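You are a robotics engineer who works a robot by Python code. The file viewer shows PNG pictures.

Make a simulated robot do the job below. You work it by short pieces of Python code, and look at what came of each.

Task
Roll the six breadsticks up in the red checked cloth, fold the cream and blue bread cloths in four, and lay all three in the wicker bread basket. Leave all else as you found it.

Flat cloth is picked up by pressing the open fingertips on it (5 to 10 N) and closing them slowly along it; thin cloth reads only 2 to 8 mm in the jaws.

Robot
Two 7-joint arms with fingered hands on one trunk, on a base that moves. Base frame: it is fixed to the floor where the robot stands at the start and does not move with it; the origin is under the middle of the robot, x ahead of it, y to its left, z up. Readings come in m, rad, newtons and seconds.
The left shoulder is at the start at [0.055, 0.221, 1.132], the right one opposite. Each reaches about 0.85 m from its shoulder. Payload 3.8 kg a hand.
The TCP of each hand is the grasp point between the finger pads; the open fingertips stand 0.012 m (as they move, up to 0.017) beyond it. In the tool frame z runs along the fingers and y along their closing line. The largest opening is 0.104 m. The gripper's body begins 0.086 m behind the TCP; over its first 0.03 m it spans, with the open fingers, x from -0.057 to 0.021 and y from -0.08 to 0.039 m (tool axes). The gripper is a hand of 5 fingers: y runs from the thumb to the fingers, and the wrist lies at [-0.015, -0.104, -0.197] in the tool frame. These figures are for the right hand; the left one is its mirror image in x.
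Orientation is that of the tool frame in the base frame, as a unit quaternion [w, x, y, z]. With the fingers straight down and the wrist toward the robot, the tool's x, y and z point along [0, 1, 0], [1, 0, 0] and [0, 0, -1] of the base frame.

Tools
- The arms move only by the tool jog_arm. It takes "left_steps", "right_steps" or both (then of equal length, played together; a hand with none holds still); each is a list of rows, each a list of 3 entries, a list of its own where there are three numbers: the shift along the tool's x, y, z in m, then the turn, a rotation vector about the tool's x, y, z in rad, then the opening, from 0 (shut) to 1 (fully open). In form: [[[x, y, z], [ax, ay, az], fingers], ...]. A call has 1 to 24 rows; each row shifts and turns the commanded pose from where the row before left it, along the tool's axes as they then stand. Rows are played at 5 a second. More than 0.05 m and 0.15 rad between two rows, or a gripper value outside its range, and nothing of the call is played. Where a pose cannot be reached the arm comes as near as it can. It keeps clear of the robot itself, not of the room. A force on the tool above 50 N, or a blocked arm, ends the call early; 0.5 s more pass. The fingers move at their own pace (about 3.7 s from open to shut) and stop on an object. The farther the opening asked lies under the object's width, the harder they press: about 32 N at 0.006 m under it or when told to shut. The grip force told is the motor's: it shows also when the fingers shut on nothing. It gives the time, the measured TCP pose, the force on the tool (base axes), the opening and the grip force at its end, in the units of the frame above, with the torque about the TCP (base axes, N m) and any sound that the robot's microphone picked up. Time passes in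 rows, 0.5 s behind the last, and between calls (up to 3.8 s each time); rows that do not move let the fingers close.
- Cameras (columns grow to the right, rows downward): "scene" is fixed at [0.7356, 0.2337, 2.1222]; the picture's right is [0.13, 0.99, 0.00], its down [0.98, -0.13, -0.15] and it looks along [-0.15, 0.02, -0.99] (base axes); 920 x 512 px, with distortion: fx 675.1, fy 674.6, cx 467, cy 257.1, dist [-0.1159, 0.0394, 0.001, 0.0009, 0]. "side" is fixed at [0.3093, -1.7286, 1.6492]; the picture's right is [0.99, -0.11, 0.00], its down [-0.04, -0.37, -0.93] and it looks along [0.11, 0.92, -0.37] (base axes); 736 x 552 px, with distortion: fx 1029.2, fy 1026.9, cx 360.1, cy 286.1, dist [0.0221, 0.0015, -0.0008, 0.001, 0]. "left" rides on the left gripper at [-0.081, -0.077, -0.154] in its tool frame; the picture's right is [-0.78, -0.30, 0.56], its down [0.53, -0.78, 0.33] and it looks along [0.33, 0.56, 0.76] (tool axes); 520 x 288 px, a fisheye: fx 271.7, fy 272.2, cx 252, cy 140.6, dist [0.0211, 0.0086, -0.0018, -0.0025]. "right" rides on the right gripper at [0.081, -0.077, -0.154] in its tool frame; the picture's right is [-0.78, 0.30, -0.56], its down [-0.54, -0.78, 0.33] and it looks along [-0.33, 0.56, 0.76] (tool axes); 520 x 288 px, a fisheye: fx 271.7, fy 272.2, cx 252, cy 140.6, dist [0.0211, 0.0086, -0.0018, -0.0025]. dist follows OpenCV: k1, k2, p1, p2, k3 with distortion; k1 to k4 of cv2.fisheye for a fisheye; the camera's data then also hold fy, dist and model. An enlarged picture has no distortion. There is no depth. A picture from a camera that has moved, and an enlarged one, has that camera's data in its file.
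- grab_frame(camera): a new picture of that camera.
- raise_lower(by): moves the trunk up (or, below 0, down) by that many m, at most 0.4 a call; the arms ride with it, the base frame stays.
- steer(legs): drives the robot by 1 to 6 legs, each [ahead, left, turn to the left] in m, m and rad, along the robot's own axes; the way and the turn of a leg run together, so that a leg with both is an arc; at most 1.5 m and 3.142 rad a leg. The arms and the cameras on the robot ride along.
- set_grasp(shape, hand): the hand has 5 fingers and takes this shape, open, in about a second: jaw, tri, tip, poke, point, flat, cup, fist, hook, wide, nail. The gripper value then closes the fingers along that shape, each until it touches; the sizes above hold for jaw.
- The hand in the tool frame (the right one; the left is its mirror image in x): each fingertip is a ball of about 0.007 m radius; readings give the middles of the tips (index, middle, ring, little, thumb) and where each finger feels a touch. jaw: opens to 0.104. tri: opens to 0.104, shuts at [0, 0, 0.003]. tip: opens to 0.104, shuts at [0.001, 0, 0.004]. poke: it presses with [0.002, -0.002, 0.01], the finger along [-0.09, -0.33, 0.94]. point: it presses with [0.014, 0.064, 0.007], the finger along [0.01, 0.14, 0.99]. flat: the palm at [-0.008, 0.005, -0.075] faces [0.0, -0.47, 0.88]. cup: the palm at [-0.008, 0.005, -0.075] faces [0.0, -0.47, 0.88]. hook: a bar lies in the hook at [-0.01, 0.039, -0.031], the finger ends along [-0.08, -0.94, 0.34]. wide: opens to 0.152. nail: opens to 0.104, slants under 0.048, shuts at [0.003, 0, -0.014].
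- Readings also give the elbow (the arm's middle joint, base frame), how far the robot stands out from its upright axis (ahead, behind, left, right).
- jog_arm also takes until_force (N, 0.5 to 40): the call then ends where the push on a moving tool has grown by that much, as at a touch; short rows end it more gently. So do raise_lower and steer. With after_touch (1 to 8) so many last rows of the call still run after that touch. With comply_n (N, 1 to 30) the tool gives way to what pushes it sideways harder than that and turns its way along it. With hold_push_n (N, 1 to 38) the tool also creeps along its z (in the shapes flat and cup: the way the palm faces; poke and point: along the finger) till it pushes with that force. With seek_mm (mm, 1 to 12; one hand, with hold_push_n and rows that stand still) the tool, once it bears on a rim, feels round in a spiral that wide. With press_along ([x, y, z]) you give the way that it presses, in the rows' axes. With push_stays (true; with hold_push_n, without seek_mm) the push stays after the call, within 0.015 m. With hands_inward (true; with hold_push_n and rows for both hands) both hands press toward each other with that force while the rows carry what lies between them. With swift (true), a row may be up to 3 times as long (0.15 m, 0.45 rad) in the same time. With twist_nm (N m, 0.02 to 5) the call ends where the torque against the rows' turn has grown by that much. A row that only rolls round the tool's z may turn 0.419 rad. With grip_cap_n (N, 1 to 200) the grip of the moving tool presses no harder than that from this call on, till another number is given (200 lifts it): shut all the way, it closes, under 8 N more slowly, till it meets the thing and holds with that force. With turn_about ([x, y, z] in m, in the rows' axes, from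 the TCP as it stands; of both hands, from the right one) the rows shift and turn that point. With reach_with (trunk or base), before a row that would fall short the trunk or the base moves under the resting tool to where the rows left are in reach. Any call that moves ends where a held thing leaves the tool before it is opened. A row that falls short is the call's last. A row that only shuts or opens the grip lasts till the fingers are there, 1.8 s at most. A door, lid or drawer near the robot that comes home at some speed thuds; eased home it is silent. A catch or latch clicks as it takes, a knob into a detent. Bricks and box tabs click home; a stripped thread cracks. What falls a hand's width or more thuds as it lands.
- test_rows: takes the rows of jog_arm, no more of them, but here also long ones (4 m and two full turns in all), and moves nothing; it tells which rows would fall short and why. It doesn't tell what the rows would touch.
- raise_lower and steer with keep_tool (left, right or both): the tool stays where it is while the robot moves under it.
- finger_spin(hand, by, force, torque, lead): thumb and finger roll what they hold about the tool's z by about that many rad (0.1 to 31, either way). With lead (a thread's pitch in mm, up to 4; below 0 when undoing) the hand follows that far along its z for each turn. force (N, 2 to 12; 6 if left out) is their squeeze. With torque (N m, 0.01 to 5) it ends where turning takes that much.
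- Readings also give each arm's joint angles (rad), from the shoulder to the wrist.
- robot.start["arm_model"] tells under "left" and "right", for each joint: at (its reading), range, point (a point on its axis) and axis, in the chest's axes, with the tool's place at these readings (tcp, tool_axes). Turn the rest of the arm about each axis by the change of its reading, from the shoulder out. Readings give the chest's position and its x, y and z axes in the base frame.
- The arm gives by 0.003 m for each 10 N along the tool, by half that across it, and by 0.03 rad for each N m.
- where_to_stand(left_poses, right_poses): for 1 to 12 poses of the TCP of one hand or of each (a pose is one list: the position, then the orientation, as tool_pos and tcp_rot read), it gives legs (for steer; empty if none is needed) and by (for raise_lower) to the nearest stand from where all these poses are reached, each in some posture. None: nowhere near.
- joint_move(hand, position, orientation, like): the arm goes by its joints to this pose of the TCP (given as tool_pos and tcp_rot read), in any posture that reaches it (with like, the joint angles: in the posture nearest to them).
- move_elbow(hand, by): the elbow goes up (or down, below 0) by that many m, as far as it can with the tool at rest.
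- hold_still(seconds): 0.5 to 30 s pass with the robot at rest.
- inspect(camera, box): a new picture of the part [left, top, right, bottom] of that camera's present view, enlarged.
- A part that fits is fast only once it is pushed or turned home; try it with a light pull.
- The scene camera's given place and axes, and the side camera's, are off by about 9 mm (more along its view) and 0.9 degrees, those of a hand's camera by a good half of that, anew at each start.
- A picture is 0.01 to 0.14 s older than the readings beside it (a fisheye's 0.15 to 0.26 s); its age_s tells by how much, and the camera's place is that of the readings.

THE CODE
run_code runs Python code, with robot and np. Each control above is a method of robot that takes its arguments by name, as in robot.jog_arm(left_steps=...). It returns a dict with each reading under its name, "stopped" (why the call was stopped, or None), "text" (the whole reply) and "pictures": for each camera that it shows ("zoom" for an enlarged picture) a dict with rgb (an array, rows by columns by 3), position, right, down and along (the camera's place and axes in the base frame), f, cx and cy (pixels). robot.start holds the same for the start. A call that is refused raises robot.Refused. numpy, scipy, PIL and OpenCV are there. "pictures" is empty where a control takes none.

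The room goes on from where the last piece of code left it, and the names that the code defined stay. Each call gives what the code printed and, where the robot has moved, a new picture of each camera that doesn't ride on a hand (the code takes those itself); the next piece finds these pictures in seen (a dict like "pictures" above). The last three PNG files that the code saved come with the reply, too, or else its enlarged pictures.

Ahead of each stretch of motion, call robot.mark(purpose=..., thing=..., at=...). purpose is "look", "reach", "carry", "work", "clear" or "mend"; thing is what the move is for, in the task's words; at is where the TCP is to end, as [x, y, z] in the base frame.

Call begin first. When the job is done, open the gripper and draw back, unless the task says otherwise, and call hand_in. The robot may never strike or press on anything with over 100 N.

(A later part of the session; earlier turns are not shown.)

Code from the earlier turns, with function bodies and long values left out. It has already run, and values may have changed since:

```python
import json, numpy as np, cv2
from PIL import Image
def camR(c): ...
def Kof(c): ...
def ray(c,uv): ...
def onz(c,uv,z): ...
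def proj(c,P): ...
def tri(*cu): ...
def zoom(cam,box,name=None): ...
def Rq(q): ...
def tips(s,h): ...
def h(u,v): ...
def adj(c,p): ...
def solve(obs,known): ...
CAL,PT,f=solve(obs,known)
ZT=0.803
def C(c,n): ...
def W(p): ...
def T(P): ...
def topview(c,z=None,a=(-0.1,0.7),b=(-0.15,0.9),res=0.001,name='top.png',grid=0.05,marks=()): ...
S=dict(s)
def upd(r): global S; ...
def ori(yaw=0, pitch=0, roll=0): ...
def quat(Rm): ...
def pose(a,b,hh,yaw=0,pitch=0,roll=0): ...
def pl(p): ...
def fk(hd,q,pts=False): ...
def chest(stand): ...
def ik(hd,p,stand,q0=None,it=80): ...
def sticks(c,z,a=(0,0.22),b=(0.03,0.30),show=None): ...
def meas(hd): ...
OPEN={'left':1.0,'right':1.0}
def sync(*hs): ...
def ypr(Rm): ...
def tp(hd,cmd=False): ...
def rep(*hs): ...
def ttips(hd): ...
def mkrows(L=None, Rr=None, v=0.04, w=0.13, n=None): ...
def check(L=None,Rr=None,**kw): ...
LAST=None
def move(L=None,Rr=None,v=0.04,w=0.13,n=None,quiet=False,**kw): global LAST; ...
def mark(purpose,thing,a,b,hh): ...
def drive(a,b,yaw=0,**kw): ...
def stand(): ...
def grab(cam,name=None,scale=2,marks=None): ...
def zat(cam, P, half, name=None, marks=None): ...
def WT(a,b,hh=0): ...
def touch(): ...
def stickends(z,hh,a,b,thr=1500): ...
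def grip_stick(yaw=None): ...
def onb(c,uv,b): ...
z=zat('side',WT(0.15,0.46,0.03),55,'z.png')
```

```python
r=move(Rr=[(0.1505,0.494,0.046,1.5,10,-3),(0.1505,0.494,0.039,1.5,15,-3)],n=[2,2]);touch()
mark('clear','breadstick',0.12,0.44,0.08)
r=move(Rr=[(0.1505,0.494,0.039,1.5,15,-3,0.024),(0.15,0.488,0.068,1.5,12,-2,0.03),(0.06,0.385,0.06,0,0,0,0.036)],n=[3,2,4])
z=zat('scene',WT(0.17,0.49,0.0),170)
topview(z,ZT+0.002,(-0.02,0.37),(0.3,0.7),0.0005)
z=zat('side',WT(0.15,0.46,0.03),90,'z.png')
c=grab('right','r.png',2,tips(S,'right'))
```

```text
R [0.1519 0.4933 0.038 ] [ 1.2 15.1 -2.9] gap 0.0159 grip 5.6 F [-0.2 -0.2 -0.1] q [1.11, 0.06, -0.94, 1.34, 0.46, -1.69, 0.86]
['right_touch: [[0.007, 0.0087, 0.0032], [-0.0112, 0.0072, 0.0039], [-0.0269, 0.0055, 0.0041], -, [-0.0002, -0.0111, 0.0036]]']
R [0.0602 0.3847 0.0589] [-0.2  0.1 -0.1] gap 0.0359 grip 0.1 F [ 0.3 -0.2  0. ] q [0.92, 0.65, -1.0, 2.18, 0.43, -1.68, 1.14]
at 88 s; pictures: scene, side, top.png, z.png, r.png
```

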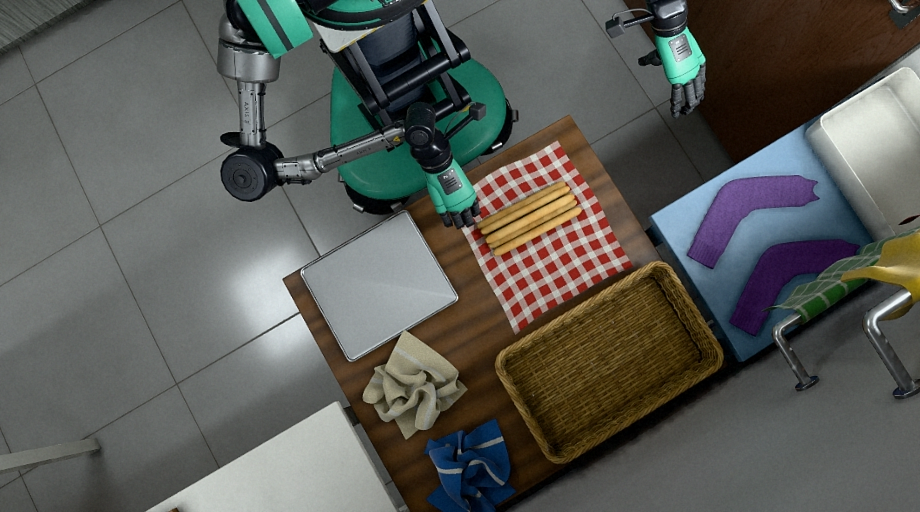

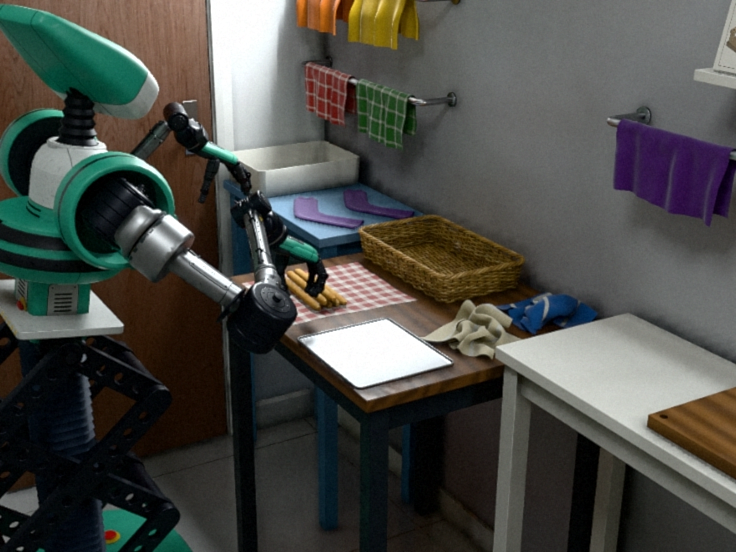

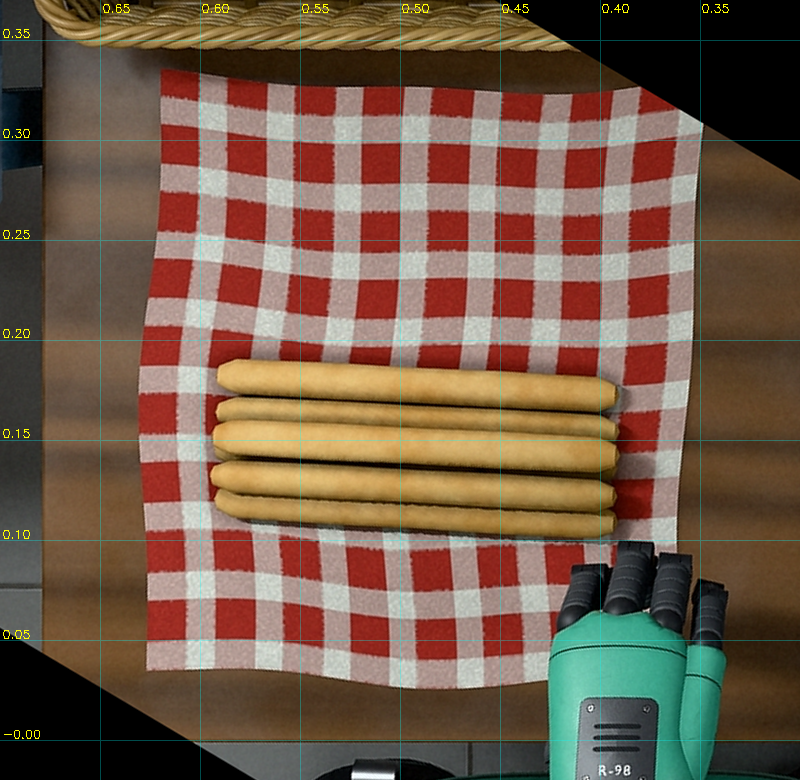

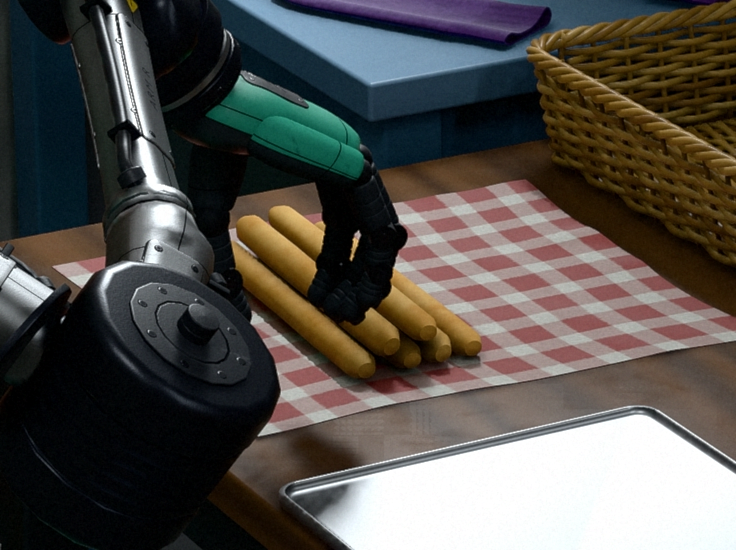

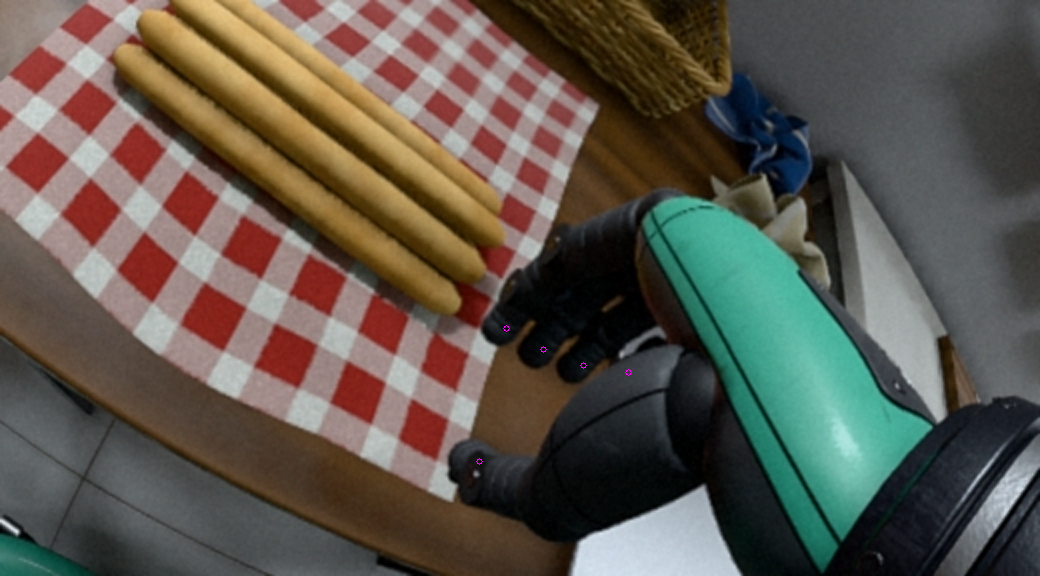

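```python
sync('left')
mark('reach','red checked cloth',0.058,0.49,0.014)
Lw=[(0.065,0.66,0.09,-6,0,0,0.034),(0.061,0.601,0.028,-10,0,0,0.034)]
Rw=[(0.058,0.385,0.045,6,0,0,0.034),(0.056,0.385,0.028,10,0,0,0.034)]
check(Lw,Rw,n=[7,6])
r=move(Lw,Rw,n=[7,6],grip_cap_n=200)
cl=grab('left','l.png',2,tips(S,'left'));cr=grab('right','r.png',2,tips(S,'right'))
print(ttips('left'));print(ttips('right'))
```

```text
13 rows: every row is in reach
left 
L [0.061  0.6006 0.0284] [-10.1  -0.3   0.1] gap 0.0335 grip 0.0 F [0.  0.  0.1] q [0.35, 0.53, -0.39, 2.22, 0.35, -1.52, 0.45]
R [0.057  0.3839 0.0276] [ 9.6 -0.  -0.3] gap 0.0348 grip 0.1 F [ 0.2  0.  -0.1] q [0.87, 0.72, -1.03, 2.17, 0.44, -1.48, 1.0]
[[0.0831 0.591  0.0246]
 [0.0869 0.6072 0.0244]
 [0.0903 0.6229 0.0291]
 [0.0945 0.6387 0.0406]
 [0.0359 0.6059 0.0245]]
[[0.0802 0.3934 0.0231]
 [0.083  0.377  0.0237]
 [0.0871 0.3607 0.0274]
 [0.0892 0.3476 0.04  ]
 [0.0326 0.3793 0.0242]]
at 91 s; pictures: scene, side, l.png, r.png
```

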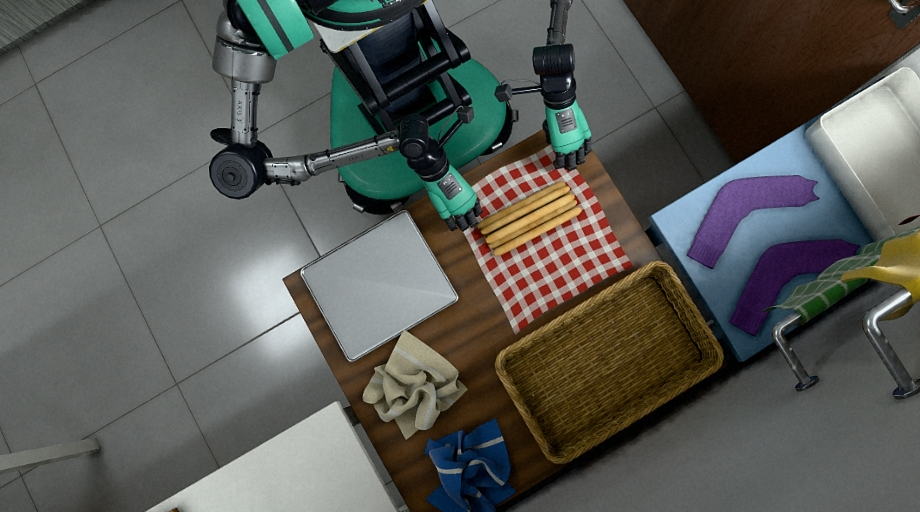

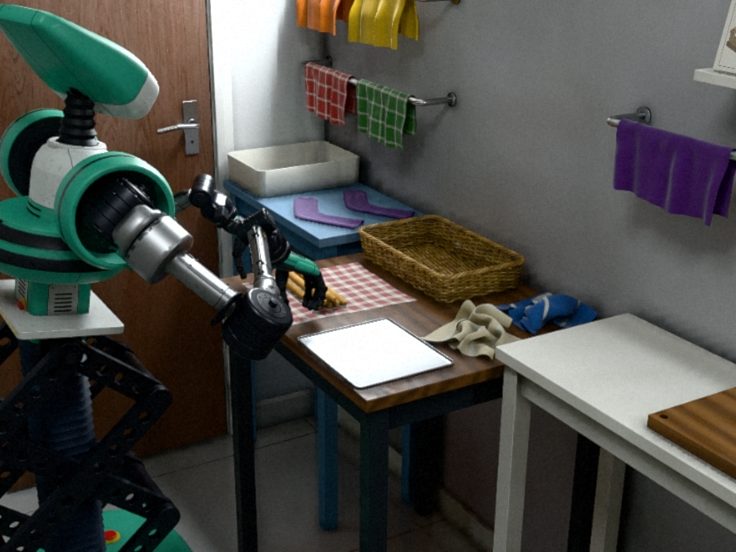

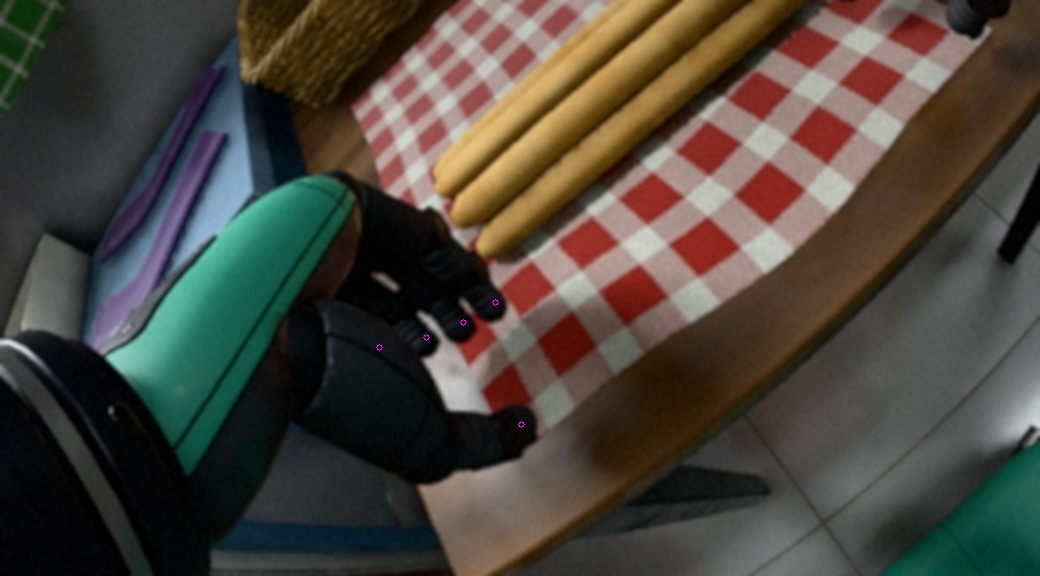

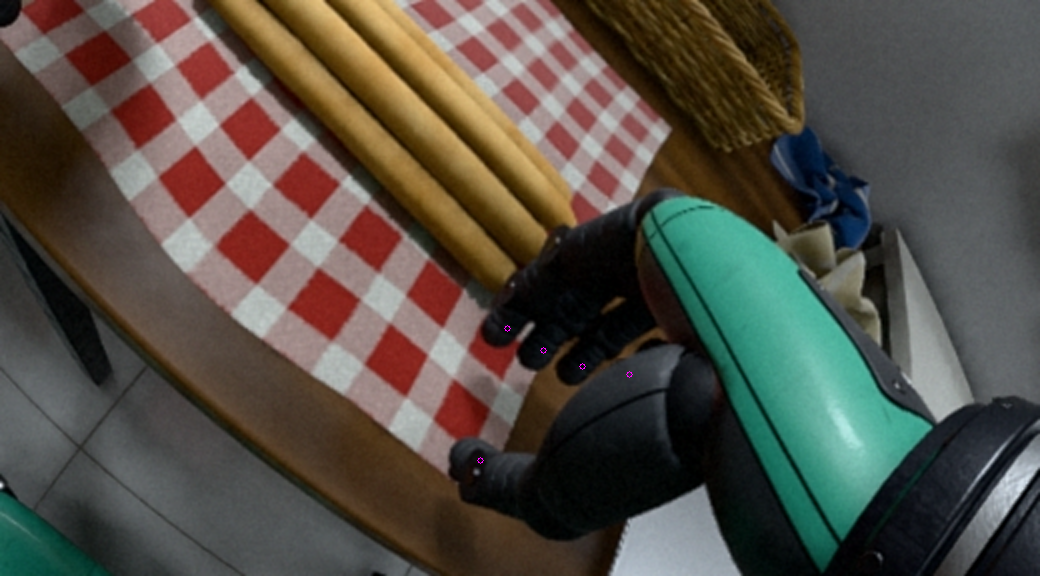

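```python
CAL['right'][:2]+=[0.0029,-0.0007];CAL['left'][:2]+=[0.0015,-0.0005]
def both_top(a,b,res=0.0005,hh=0.001,name='top.png',bl=None,br=None):
    ims=[]
    for hd,bb in(('left',bl or b),('right',br or b)):
        c=grab(hd);topview(c,ZT+hh,a,bb,res,'tmp_.png',0.02 if (a[1]-a[0])<0.25 else 0.05,marks=ttips(hd));ims.append(np.array(Image.open('tmp_.png')))
    import os;os.remove('tmp_.png')
    Image.fromarray(np.hstack(ims)).save(name)
both_top((-0.01,0.2),None,0.0004,bl=(0.48,0.66),br=(0.33,0.51))
```

```text
at 91 s; pictures: top.png
```

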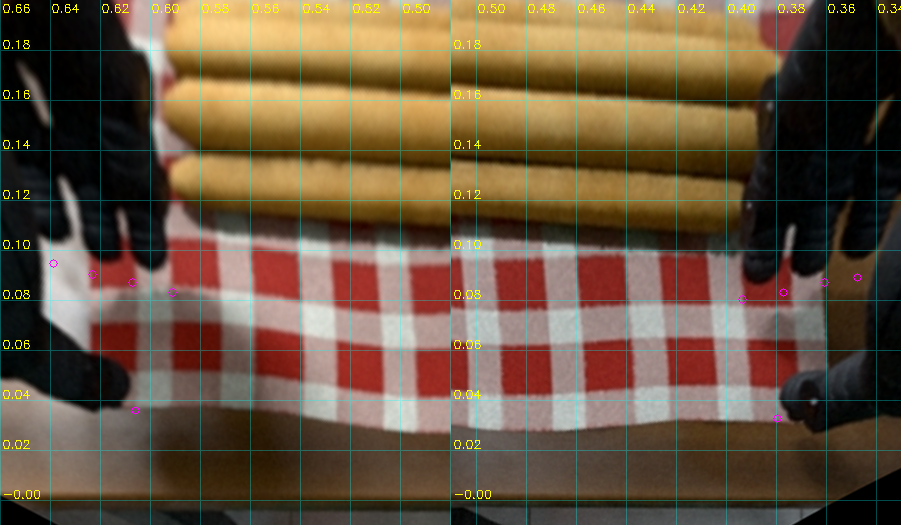

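```python
def pinch(hs,g0,F=6,keep=None,nclose=10,npress=5,gend=0.0):
    # keep: {'left':+1} fingers stay put, -1 thumb stays put, 0 both slide
    global LAST
    rows={}
    for hd in hs:
        k=(keep or {}).get(hd,0);g=g0[hd] if isinstance(g0,dict) else g0
        R_=[[[0,0,0],[0,0,0],g/0.104]]*npress
        for i in range(1,nclose+1):
            R_.append([[0,k*(g-0.003)/2/nclose,0],[0,0,0],max(gend,g*(1-i/nclose))/0.104])
        R_+=[[[0,0,0],[0,0,0],gend/0.104]]*2
        rows[hd+'_steps']=R_;OPEN[hd]=gend/0.104
    r=upd(robot.jog_arm(**rows,hold_push_n=F));LAST=r
    if r['stopped']: print('STOPPED',r['stopped'])
    sync(*hs);rep(*hs);touch();return r
r=move([(0.061,0.601,0.0145,-10,0,0)],[(0.056,0.385,0.0145,10,0,0)],n=[3])
mark('work','red checked cloth',0.075,0.49,0.012)
r=pinch(['left','right'],0.034,6,{'left':1,'right':1})
print(r['text'].split('\n')[-3:])
cl=grab('left','l.png',2);cr=grab('right','r.png',2)
```

```text
L [0.0617 0.6009 0.0145] [-10.1  -0.3   0.1] gap 0.0335 grip 0.2 F [-0.   0.4  0.2] q [0.33, 0.53, -0.4, 2.2, 0.33, -1.47, 0.45]
R [0.0567 0.3842 0.0138] [ 9.5 -0.  -0.3] gap 0.0348 grip 0.0 F [ 0.1 -0.2 -0.1] q [0.84, 0.72, -1.04, 2.15, 0.42, -1.45, 1.01]
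STOPPED stopped in row 11 (left hand): the held thing left the tool; the commanded pose is now the measured one
L [0.0685 0.5998 0.0109] [-10.1  -0.5   0.1] gap 0.0109 grip 0.1 F [-0.8  1.   5.4] q [0.34, 0.52, -0.41, 2.17, 0.33, -1.46, 0.44]
R [0.0638 0.3856 0.0102] [ 9.6 -0.4 -0. ] gap 0.0101 grip 8.5 F [ 0.5 -0.1  0.8] q [0.84, 0.71, -1.04, 2.13, 0.41, -1.43, 1.0]
[]
['chest position: [-0.0182, 0.1355, 1.1382]', 'chest axes: [[0.9036, 0.3988, -0.1567], [-0.4038, 0.9149, 0.0], [0.1434, 0.0632, 0.9876]]', 'stopped in row 11 (left hand): the held thing left the tool; the commanded pose is now the measured one']
at 95 s; pictures: scene, side, l.png, r.png
```

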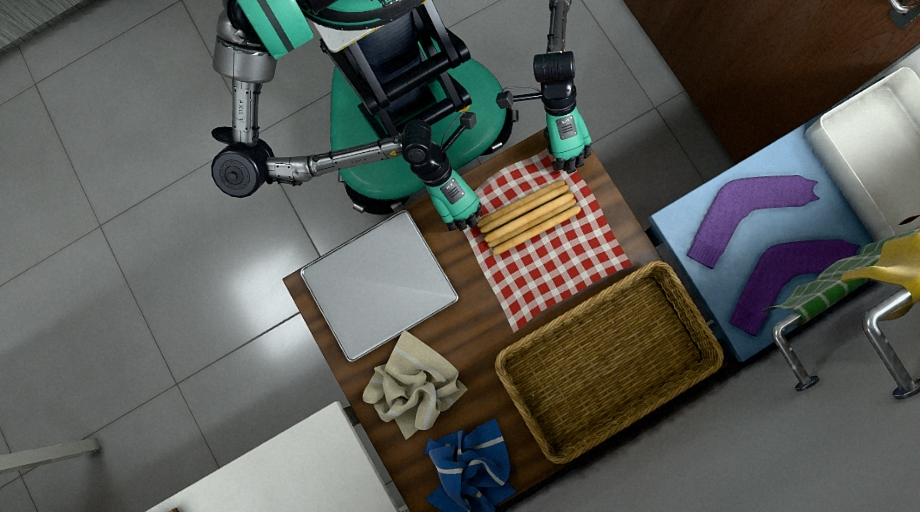

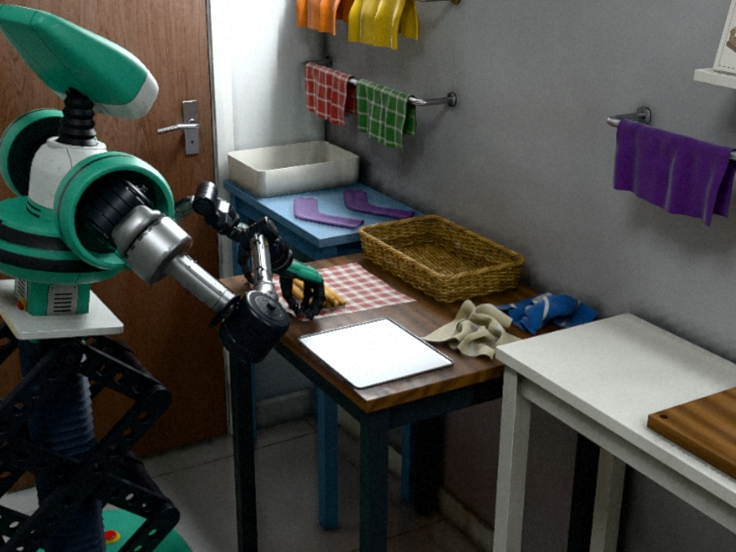

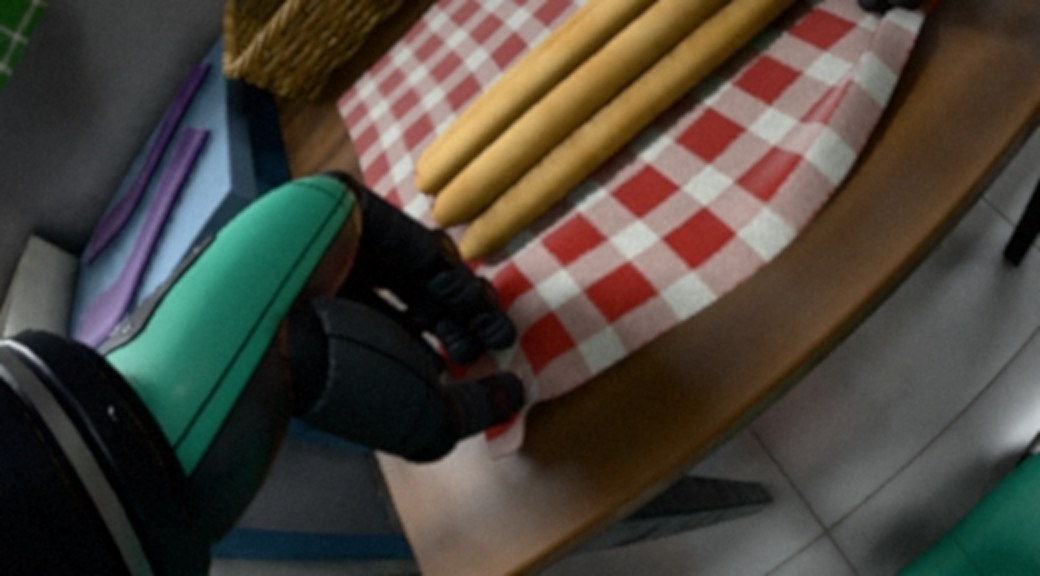

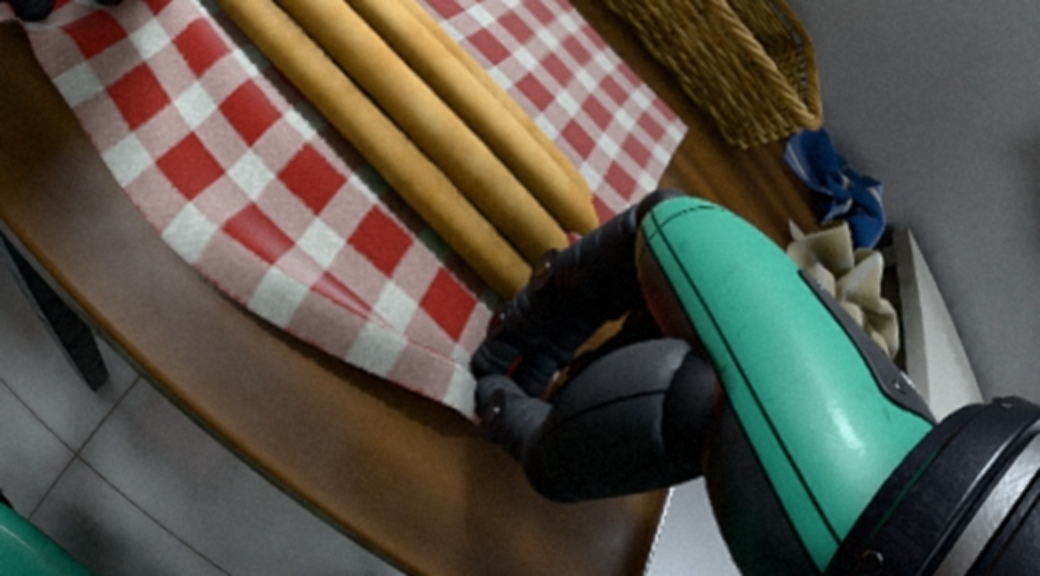

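```python
print(r['text'])
zl=zat('left',meas('left')[0],70,'zl.png');zr=zat('right',meas('right')[0],70,'zr.png')
z=zat('side',WT(0.07,0.42,0.02),50,'z.png')
```

```text
time_s: 94.4
left_tool_pos: [0.3445, 0.4519, 0.8139]
left_tcp_rot: [0.002, 0.623, 0.782, 0.004]
left_contact_force: [-1.1, 0.6, 5.4]
left_ft_torque: [0.0, -0.09, -0.01]
left_finger_gap: 0.0109
left_finger_force: 0.1
left_shape: jaw
left_fingertips: [[-0.0065, 0.0129, 0.0045], [0.0105, 0.0124, 0.0032], [0.0266, 0.0156, 0.0004], [0.0417, 0.0153, -0.0123], [-0.0005, -0.0133, 0.0038]]
left_joint angles: [0.339, 0.52, -0.408, 2.168, 0.326, -1.456, 0.44]
left_elbow: [-0.0593, 0.5071, 0.8821]
right_tool_pos: [0.424, 0.253, 0.8132]
right_tcp_rot: [0.002, 0.48, 0.877, 0.003]
right_contact_force: [0.5, 0.1, 0.8]
right_ft_torque: [0.03, 0.02, 0.01]
right_finger_gap: 0.0101
right_finger_force: 8.5
right_shape: jaw
right_fingertips: [[0.006, 0.0073, 0.0018], [-0.0105, 0.0087, 0.0031], [-0.0279, 0.0078, -0.0001], [-0.0431, 0.0091, -0.0126], [0.001, -0.002, -0.0009]]
right_joint angles: [0.841, 0.707, -1.044, 2.128, 0.407, -1.431, 0.998]
right_elbow: [0.3251, -0.141, 0.9568]
left joints allow a turn about the tool's z of: [3.84, -1.396]
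right joints allow a turn about the tool's z of: [1.92, -3.84]
trunk travel left (down, up): [-0.212, 0.245]
robot x, y, heading: [-0.0303, 0.1343, 0.416]
stands out: [0.53, 0.35, 0.43, 0.46]
chest position: [-0.0182, 0.1355, 1.1382]
chest axes: [[0.9036, 0.3988, -0.1567], [-0.4038, 0.9149, 0.0], [0.1434, 0.0632, 0.9876]]
stopped in row 11 (left hand): the held thing left the tool; the commanded pose is now the measured one
at 95 s; pictures: zl.png, zr.png, z.png
```

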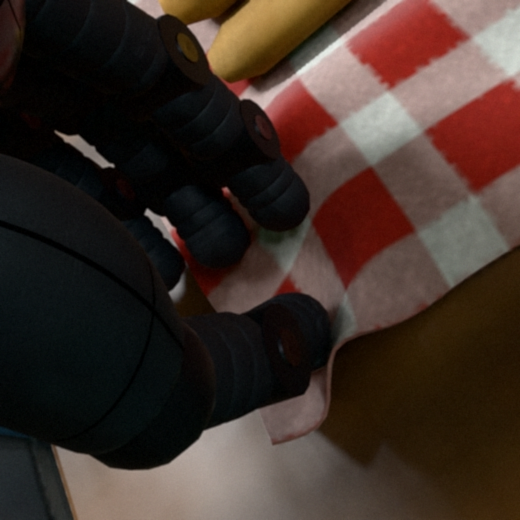

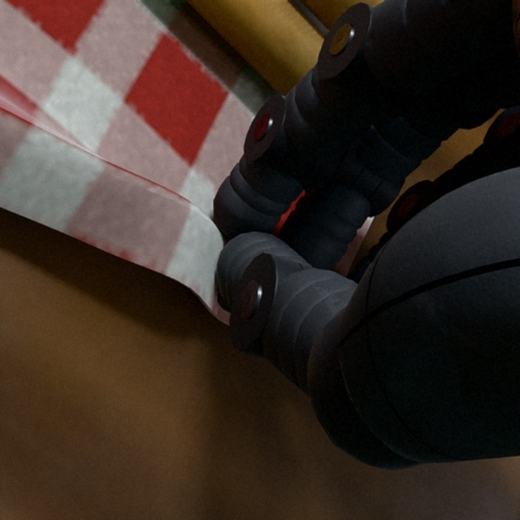

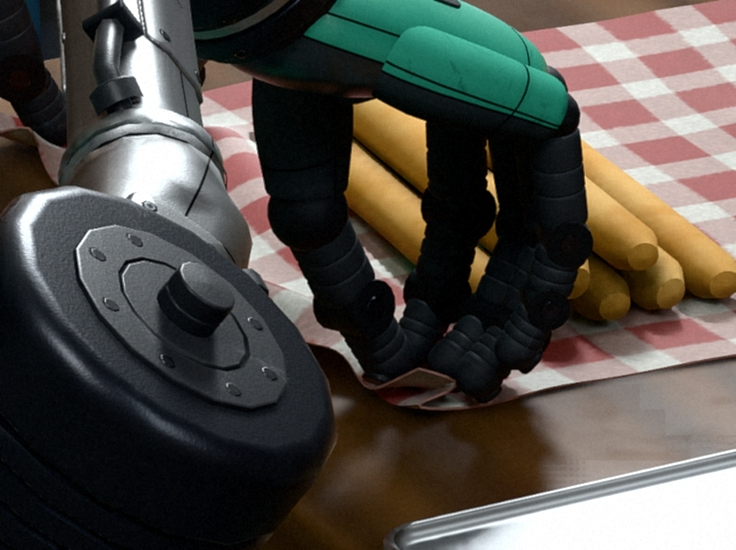

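```python
both_top((-0.01,0.2),None,0.0004,bl=(0.48,0.66),br=(0.33,0.51))
z=zat('side',WT(0.06,0.6,0.01),40,'z.png')
z2=zat('scene',WT(0.07,0.49,0.0),100,'z2.png')
print(ttips('left'),ttips('right'))
```

```text
[[0.0801 0.5911 0.0065]
 [0.0826 0.6079 0.0078]
 [0.0886 0.6232 0.0107]
 [0.0908 0.6381 0.0234]
 [0.0554 0.6016 0.007 ]] [[0.07   0.3928 0.0084]
 [0.0742 0.3767 0.0072]
 [0.0762 0.3594 0.0104]
 [0.0799 0.3446 0.0229]
 [0.0617 0.3863 0.0111]]
at 95 s; pictures: top.png, z.png, z2.png
```

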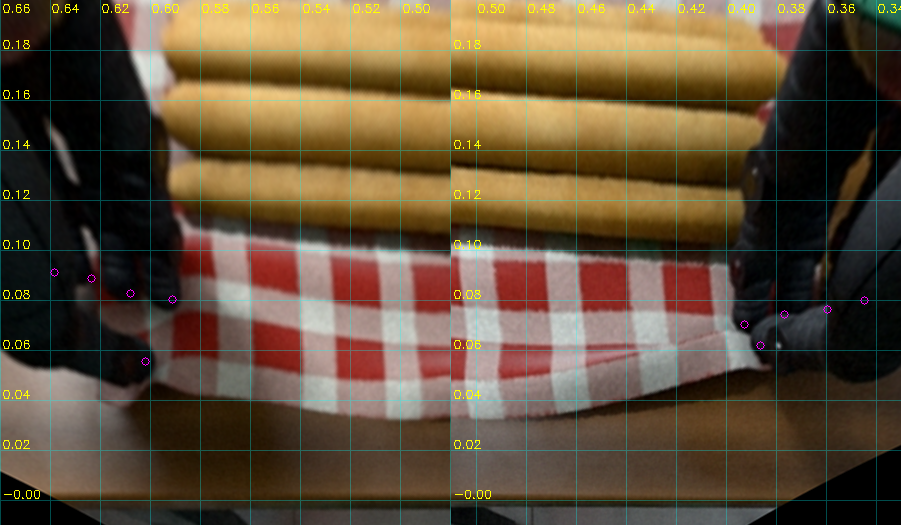

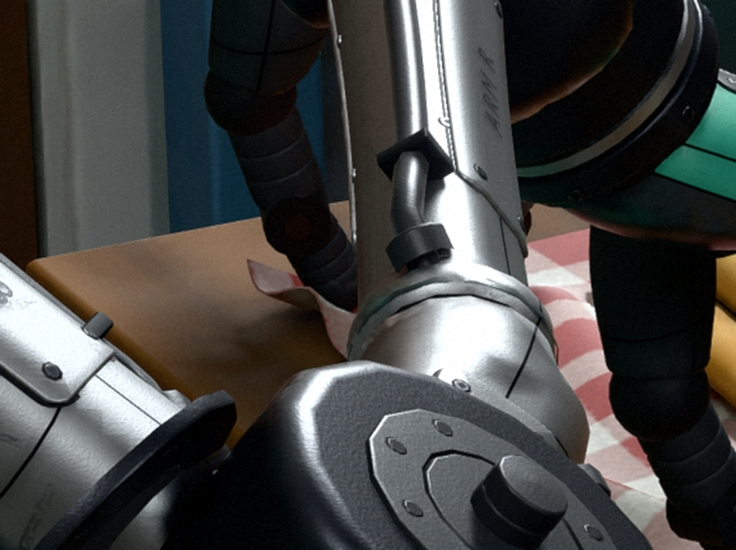

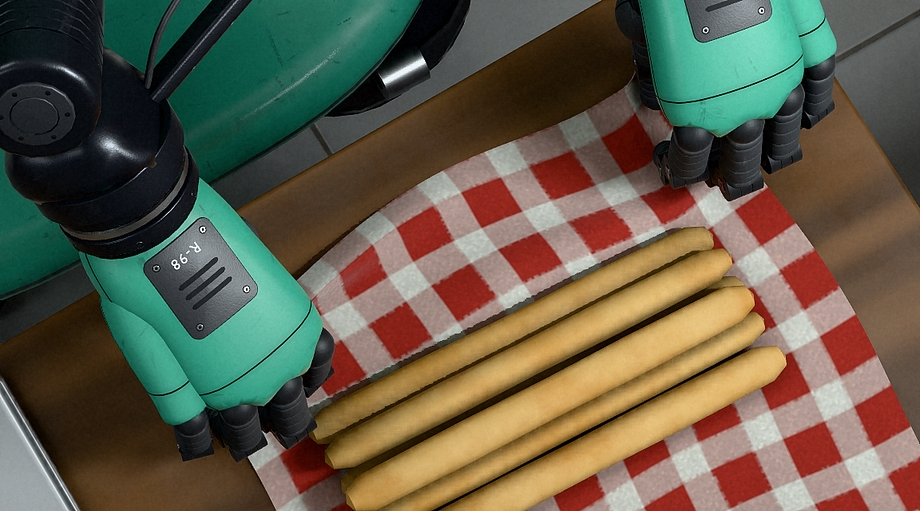

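```python
r=pinch(['left'],0.011,6,{'left':1},nclose=3,npress=0)
print(S['left_fingertips']);rep()
zl=zat('left',meas('left')[0],70,'zl.png');zr=zat('right',meas('right')[0],70,'zr.png')
```

```text
STOPPED stopped in row 4 (left hand): the held thing left the tool; the commanded pose is now the measured one
L [0.0706 0.5991 0.011 ] [-10.1  -0.5   0.1] gap 0.0 grip 0.0 F [-0.9  0.3  5.9] q [0.35, 0.52, -0.41, 2.16, 0.33, -1.46, 0.44]
[]
[[-0.0053, 0.0072, 0.004], [0.0116, 0.0056, 0.0041], [0.0275, 0.0016, 0.0021], [0.0425, 0.0036, -0.0119], [-0.0006, -0.005, 0.0032]]
L [0.0706 0.5991 0.011 ] [-10.1  -0.5   0.1] gap 0.0 grip 0.0 F [-0.9  0.3  5.9] q [0.35, 0.52, -0.41, 2.16, 0.33, -1.46, 0.44]
R [0.0644 0.3858 0.0115] [ 9.6 -0.4 -0.2] gap 0.0075 grip 0.8 F [0.4 0.  1. ] q [0.84, 0.7, -1.04, 2.13, 0.41, -1.44, 1.0]
at 96 s; pictures: scene, side, zl.png, zr.png
```

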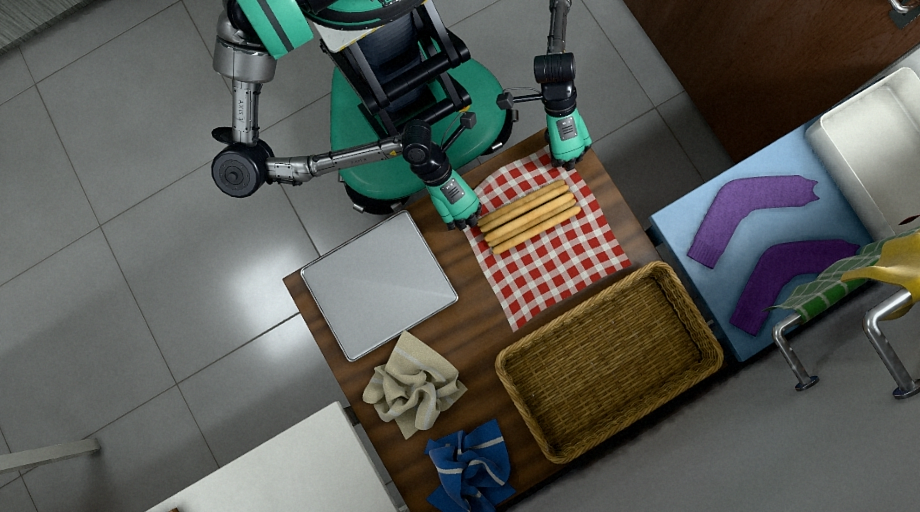

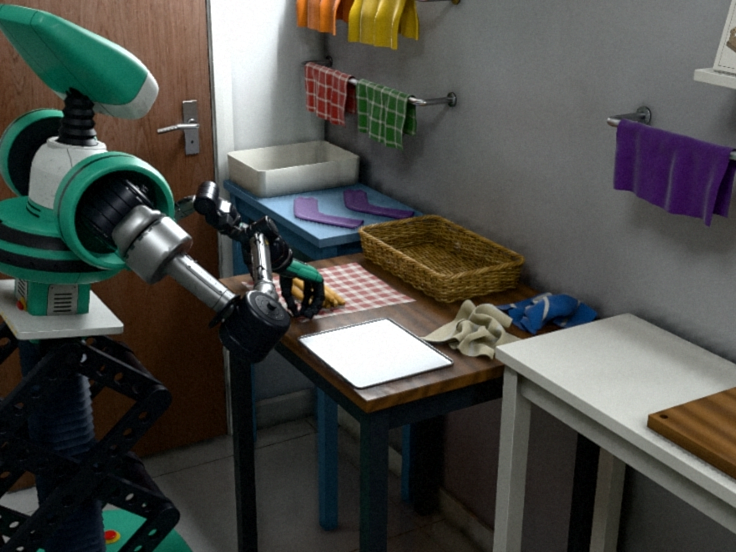

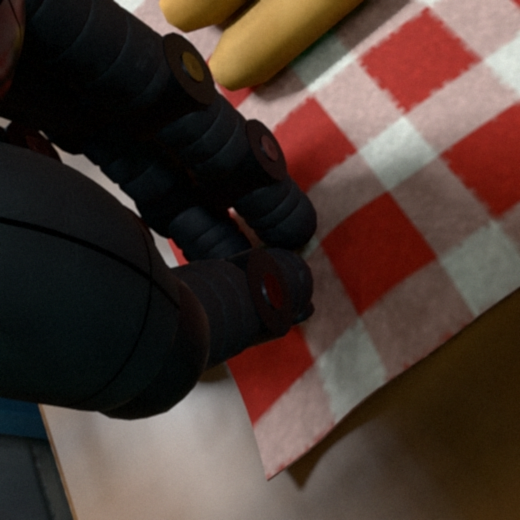

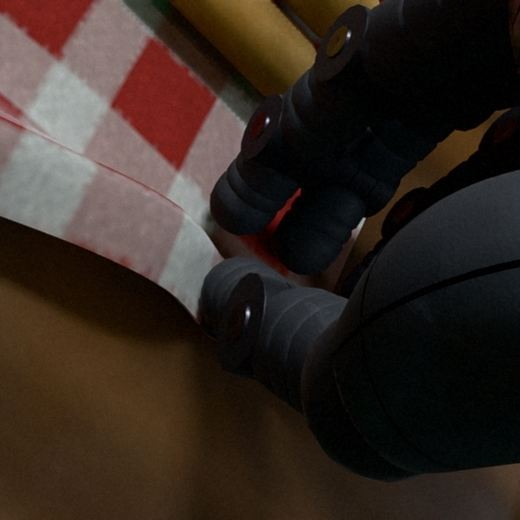

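```python
mark('mend','red checked cloth',0.07,0.605,0.012)
OPEN['right']=0.0
r=upd(robot.jog_arm(right_steps=[[[0,0,0],[0,0,0],0.0]]*2));rep('right');print(S['right_fingertips'])
r=move([(0.07,0.601,0.02,-9,-2,0,0.04),(0.069,0.605,0.02,-8,-3,0,0.04),(0.069,0.605,0.015,-8,-3,0,0.04)],n=[2,5,1])
def cop(hd):
    F=np.array(S[hd+'_contact_force']);M=np.array(S[hd+'_ft_torque'])
    return (np.array([-M[1],M[0],0])/max(F[2],0.5))@meas(hd)[1]
r=upd(robot.jog_arm(left_steps=[[[0,0,0],[0,0,0],0.04/0.104]]*5,hold_push_n=7));LAST=r;sync('left');rep();print(cop('left'),S['left_fingertips'])
zl=zat('left',meas('left')[0],70,'zl.png');zr=zat('right',meas('right')[0],70,'zr.png')
```

```text
R [0.0647 0.3859 0.013 ] [ 9.6 -0.5 -0.2] gap 0.0 grip 27.3 F [-0.3 -0.1  3.4] q [0.85, 0.7, -1.04, 2.13, 0.41, -1.44, 1.0]
[[0.0064, 0.0058, 0.0045], [-0.0111, 0.0019, 0.0053], [-0.0277, 0.0003, 0.0002], [-0.0436, 0.0022, -0.0123], [0.0002, -0.0033, 0.0044]]
L [0.0686 0.6052 0.0142] [-8.1 -3.1  0.1] gap 0.039 grip 0.1 F [-0.  -0.1  0. ] q [0.3, 0.53, -0.39, 2.2, 0.28, -1.42, 0.48]
L [0.0686 0.605  0.0123] [-8.1 -3.   0.1] gap 0.0406 grip 0.1 F [-0.9 -0.1  6.1] q [0.3, 0.53, -0.39, 2.2, 0.28, -1.42, 0.47]
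R [0.0639 0.386  0.0119] [ 9.6 -0.4 -0.2] gap 0.0 grip 32.4 F [0.5 0.6 2.3] q [0.84, 0.7, -1.04, 2.13, 0.41, -1.44, 1.0]
[ 0.0017 -0.0317 -0.0016] [[-0.0055, 0.0269, 0.0036], [0.0112, 0.0268, 0.003], [0.028, 0.0277, 0.0013], [0.0438, 0.0292, -0.0123], [-0.0003, -0.0283, 0.0028]]
at 101 s; pictures: scene, side, zl.png, zr.png
```

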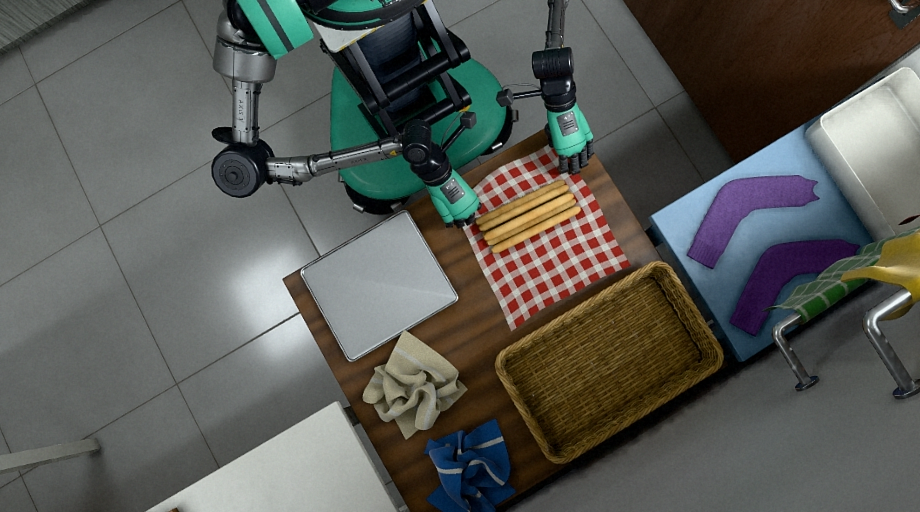

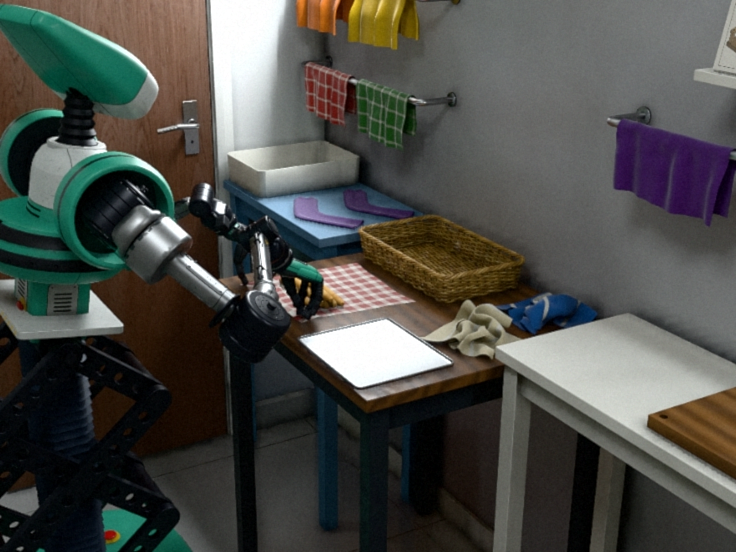

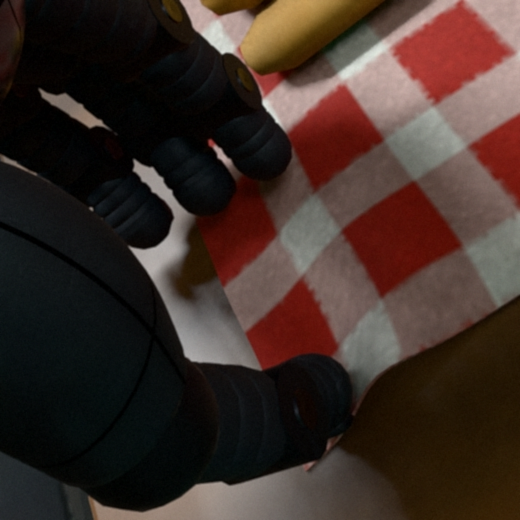

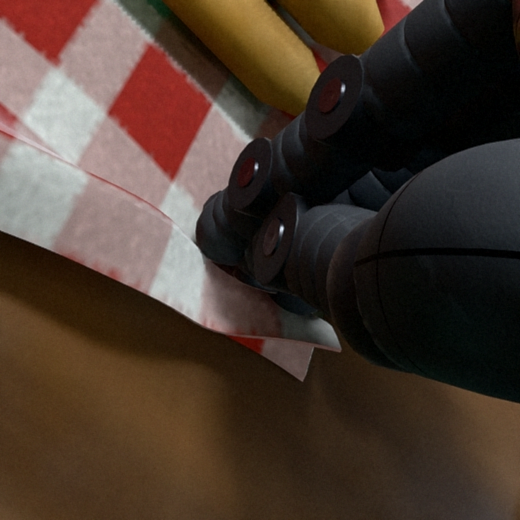

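```python
def closerows(hd,g0,g1,n,k=0,dp=0,F=7,extra=1):
    global LAST
    rows=[[[0,k*(g0-g1)/2/n,0],[np.radians(dp)/n,0,0],(g0+(g1-g0)*i/n)/0.104] for i in range(1,n+1)]+[[[0,0,0],[0,0,0],g1/0.104]]*extra
    r=upd(robot.jog_arm(**{hd+'_steps':rows},hold_push_n=F));LAST=r;OPEN[hd]=g1/0.104
    if r['stopped']: print('STOPPED',r['stopped'])
    sync(hd);rep(hd);print(cop(hd),S[hd+'_fingertips']);return r
r=closerows('left',0.04,0.015,8,1,1.0)
zl=zat('left',meas('left')[0],70,'zl.png')
z=zat('side',WT(0.06,0.49,0.01),70,'z.png')
```

```text
L [0.082  0.603  0.0093] [-8.1 -2.1 -0.1] gap 0.0112 grip 5.6 F [-0.5 -0.1  6.9] q [0.35, 0.51, -0.4, 2.13, 0.3, -1.42, 0.46]
[-0.0076  0.0115  0.0004] [[-0.0059, 0.0085, 0.0035], [0.0116, 0.0109, 0.0012], [0.0274, 0.0088, 0.0005], [0.0435, 0.011, -0.0117], [-0.0002, -0.0035, -0.0003]]
at 106 s; pictures: scene, side, zl.png, z.png
```

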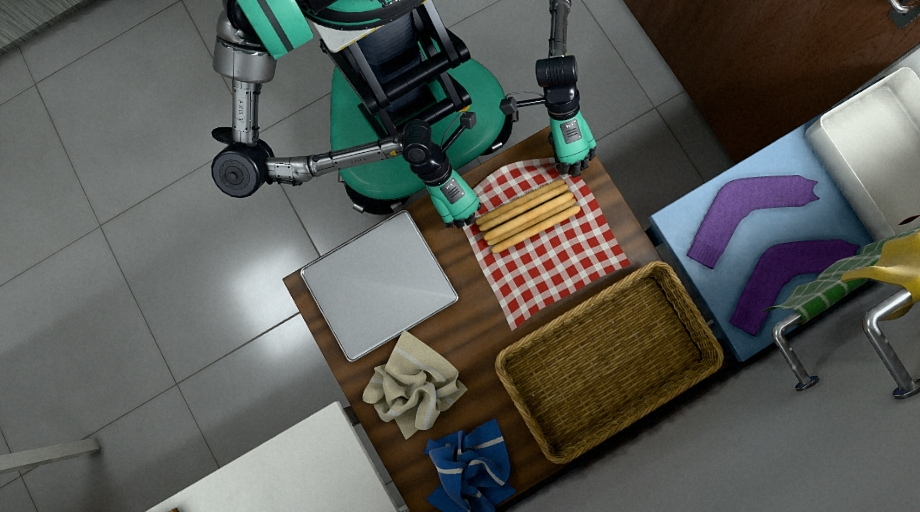

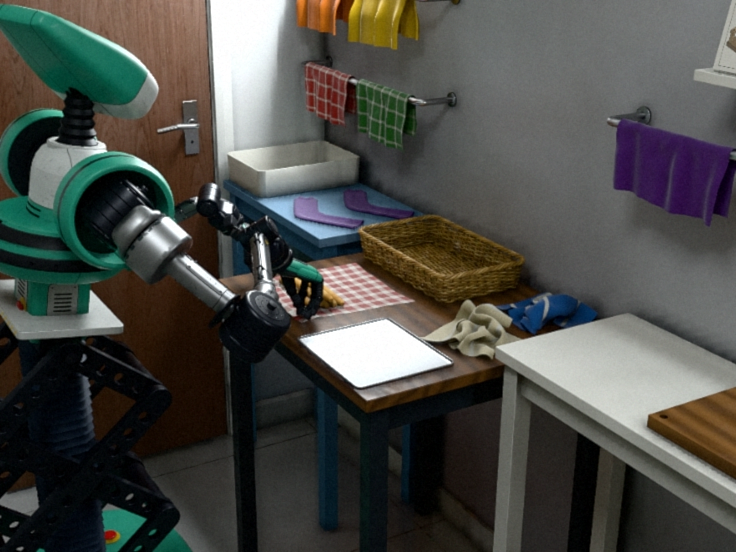

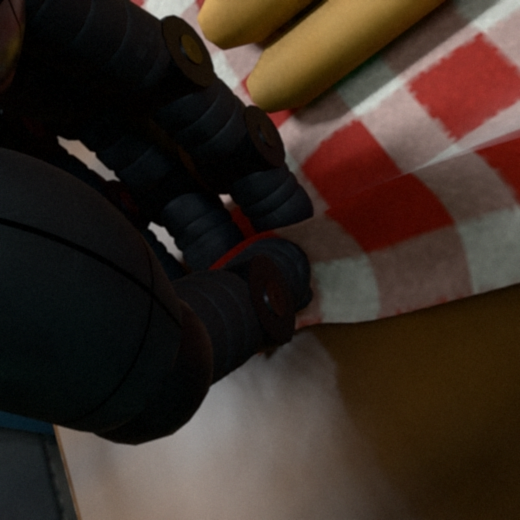

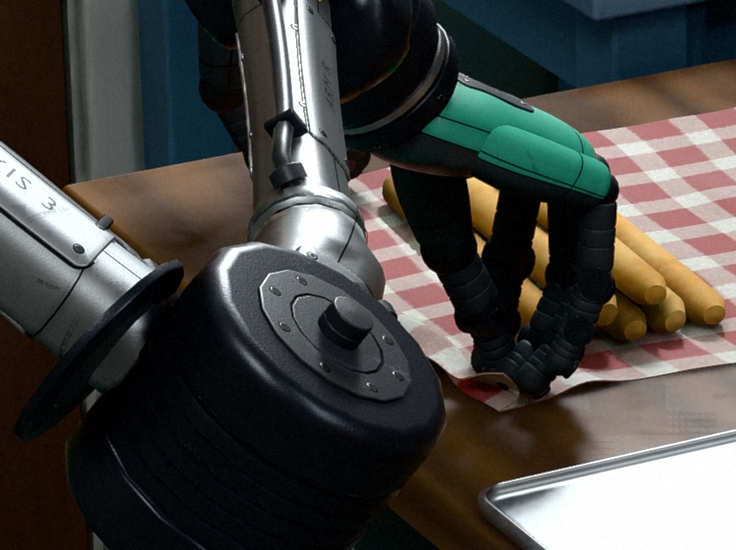

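```python
r=closerows('left',0.0,0.0,2,0,0,F=6,extra=1)
zl=zat('left',meas('left')[0],70,'zl.png')
zr=zat('right',meas('right')[0],70,'zr.png')
rep()
```

```text
L [0.0818 0.6024 0.0101] [-8.1 -2.  -0.2] gap 0.0021 grip 32.0 F [-1.2 -0.9  5.5] q [0.35, 0.51, -0.4, 2.14, 0.3, -1.43, 0.46]
[-0.0125  0.0117  0.0005] [[-0.0056, 0.008, 0.0047], [0.0111, 0.006, 0.0017], [0.0274, 0.0042, 0.0001], [0.0428, 0.0062, -0.0123], [0.0014, -0.0027, 0.0]]
L [0.0818 0.6024 0.0101] [-8.1 -2.  -0.2] gap 0.0021 grip 32.0 F [-1.2 -0.9  5.5] q [0.35, 0.51, -0.4, 2.14, 0.3, -1.43, 0.46]
R [0.064  0.3859 0.012 ] [ 9.6 -0.4 -0. ] gap 0.0 grip 32.1 F [0.1 0.3 0.7] q [0.84, 0.7, -1.04, 2.13, 0.41, -1.44, 1.0]
at 109 s; pictures: scene, side, zl.png, zr.png
```

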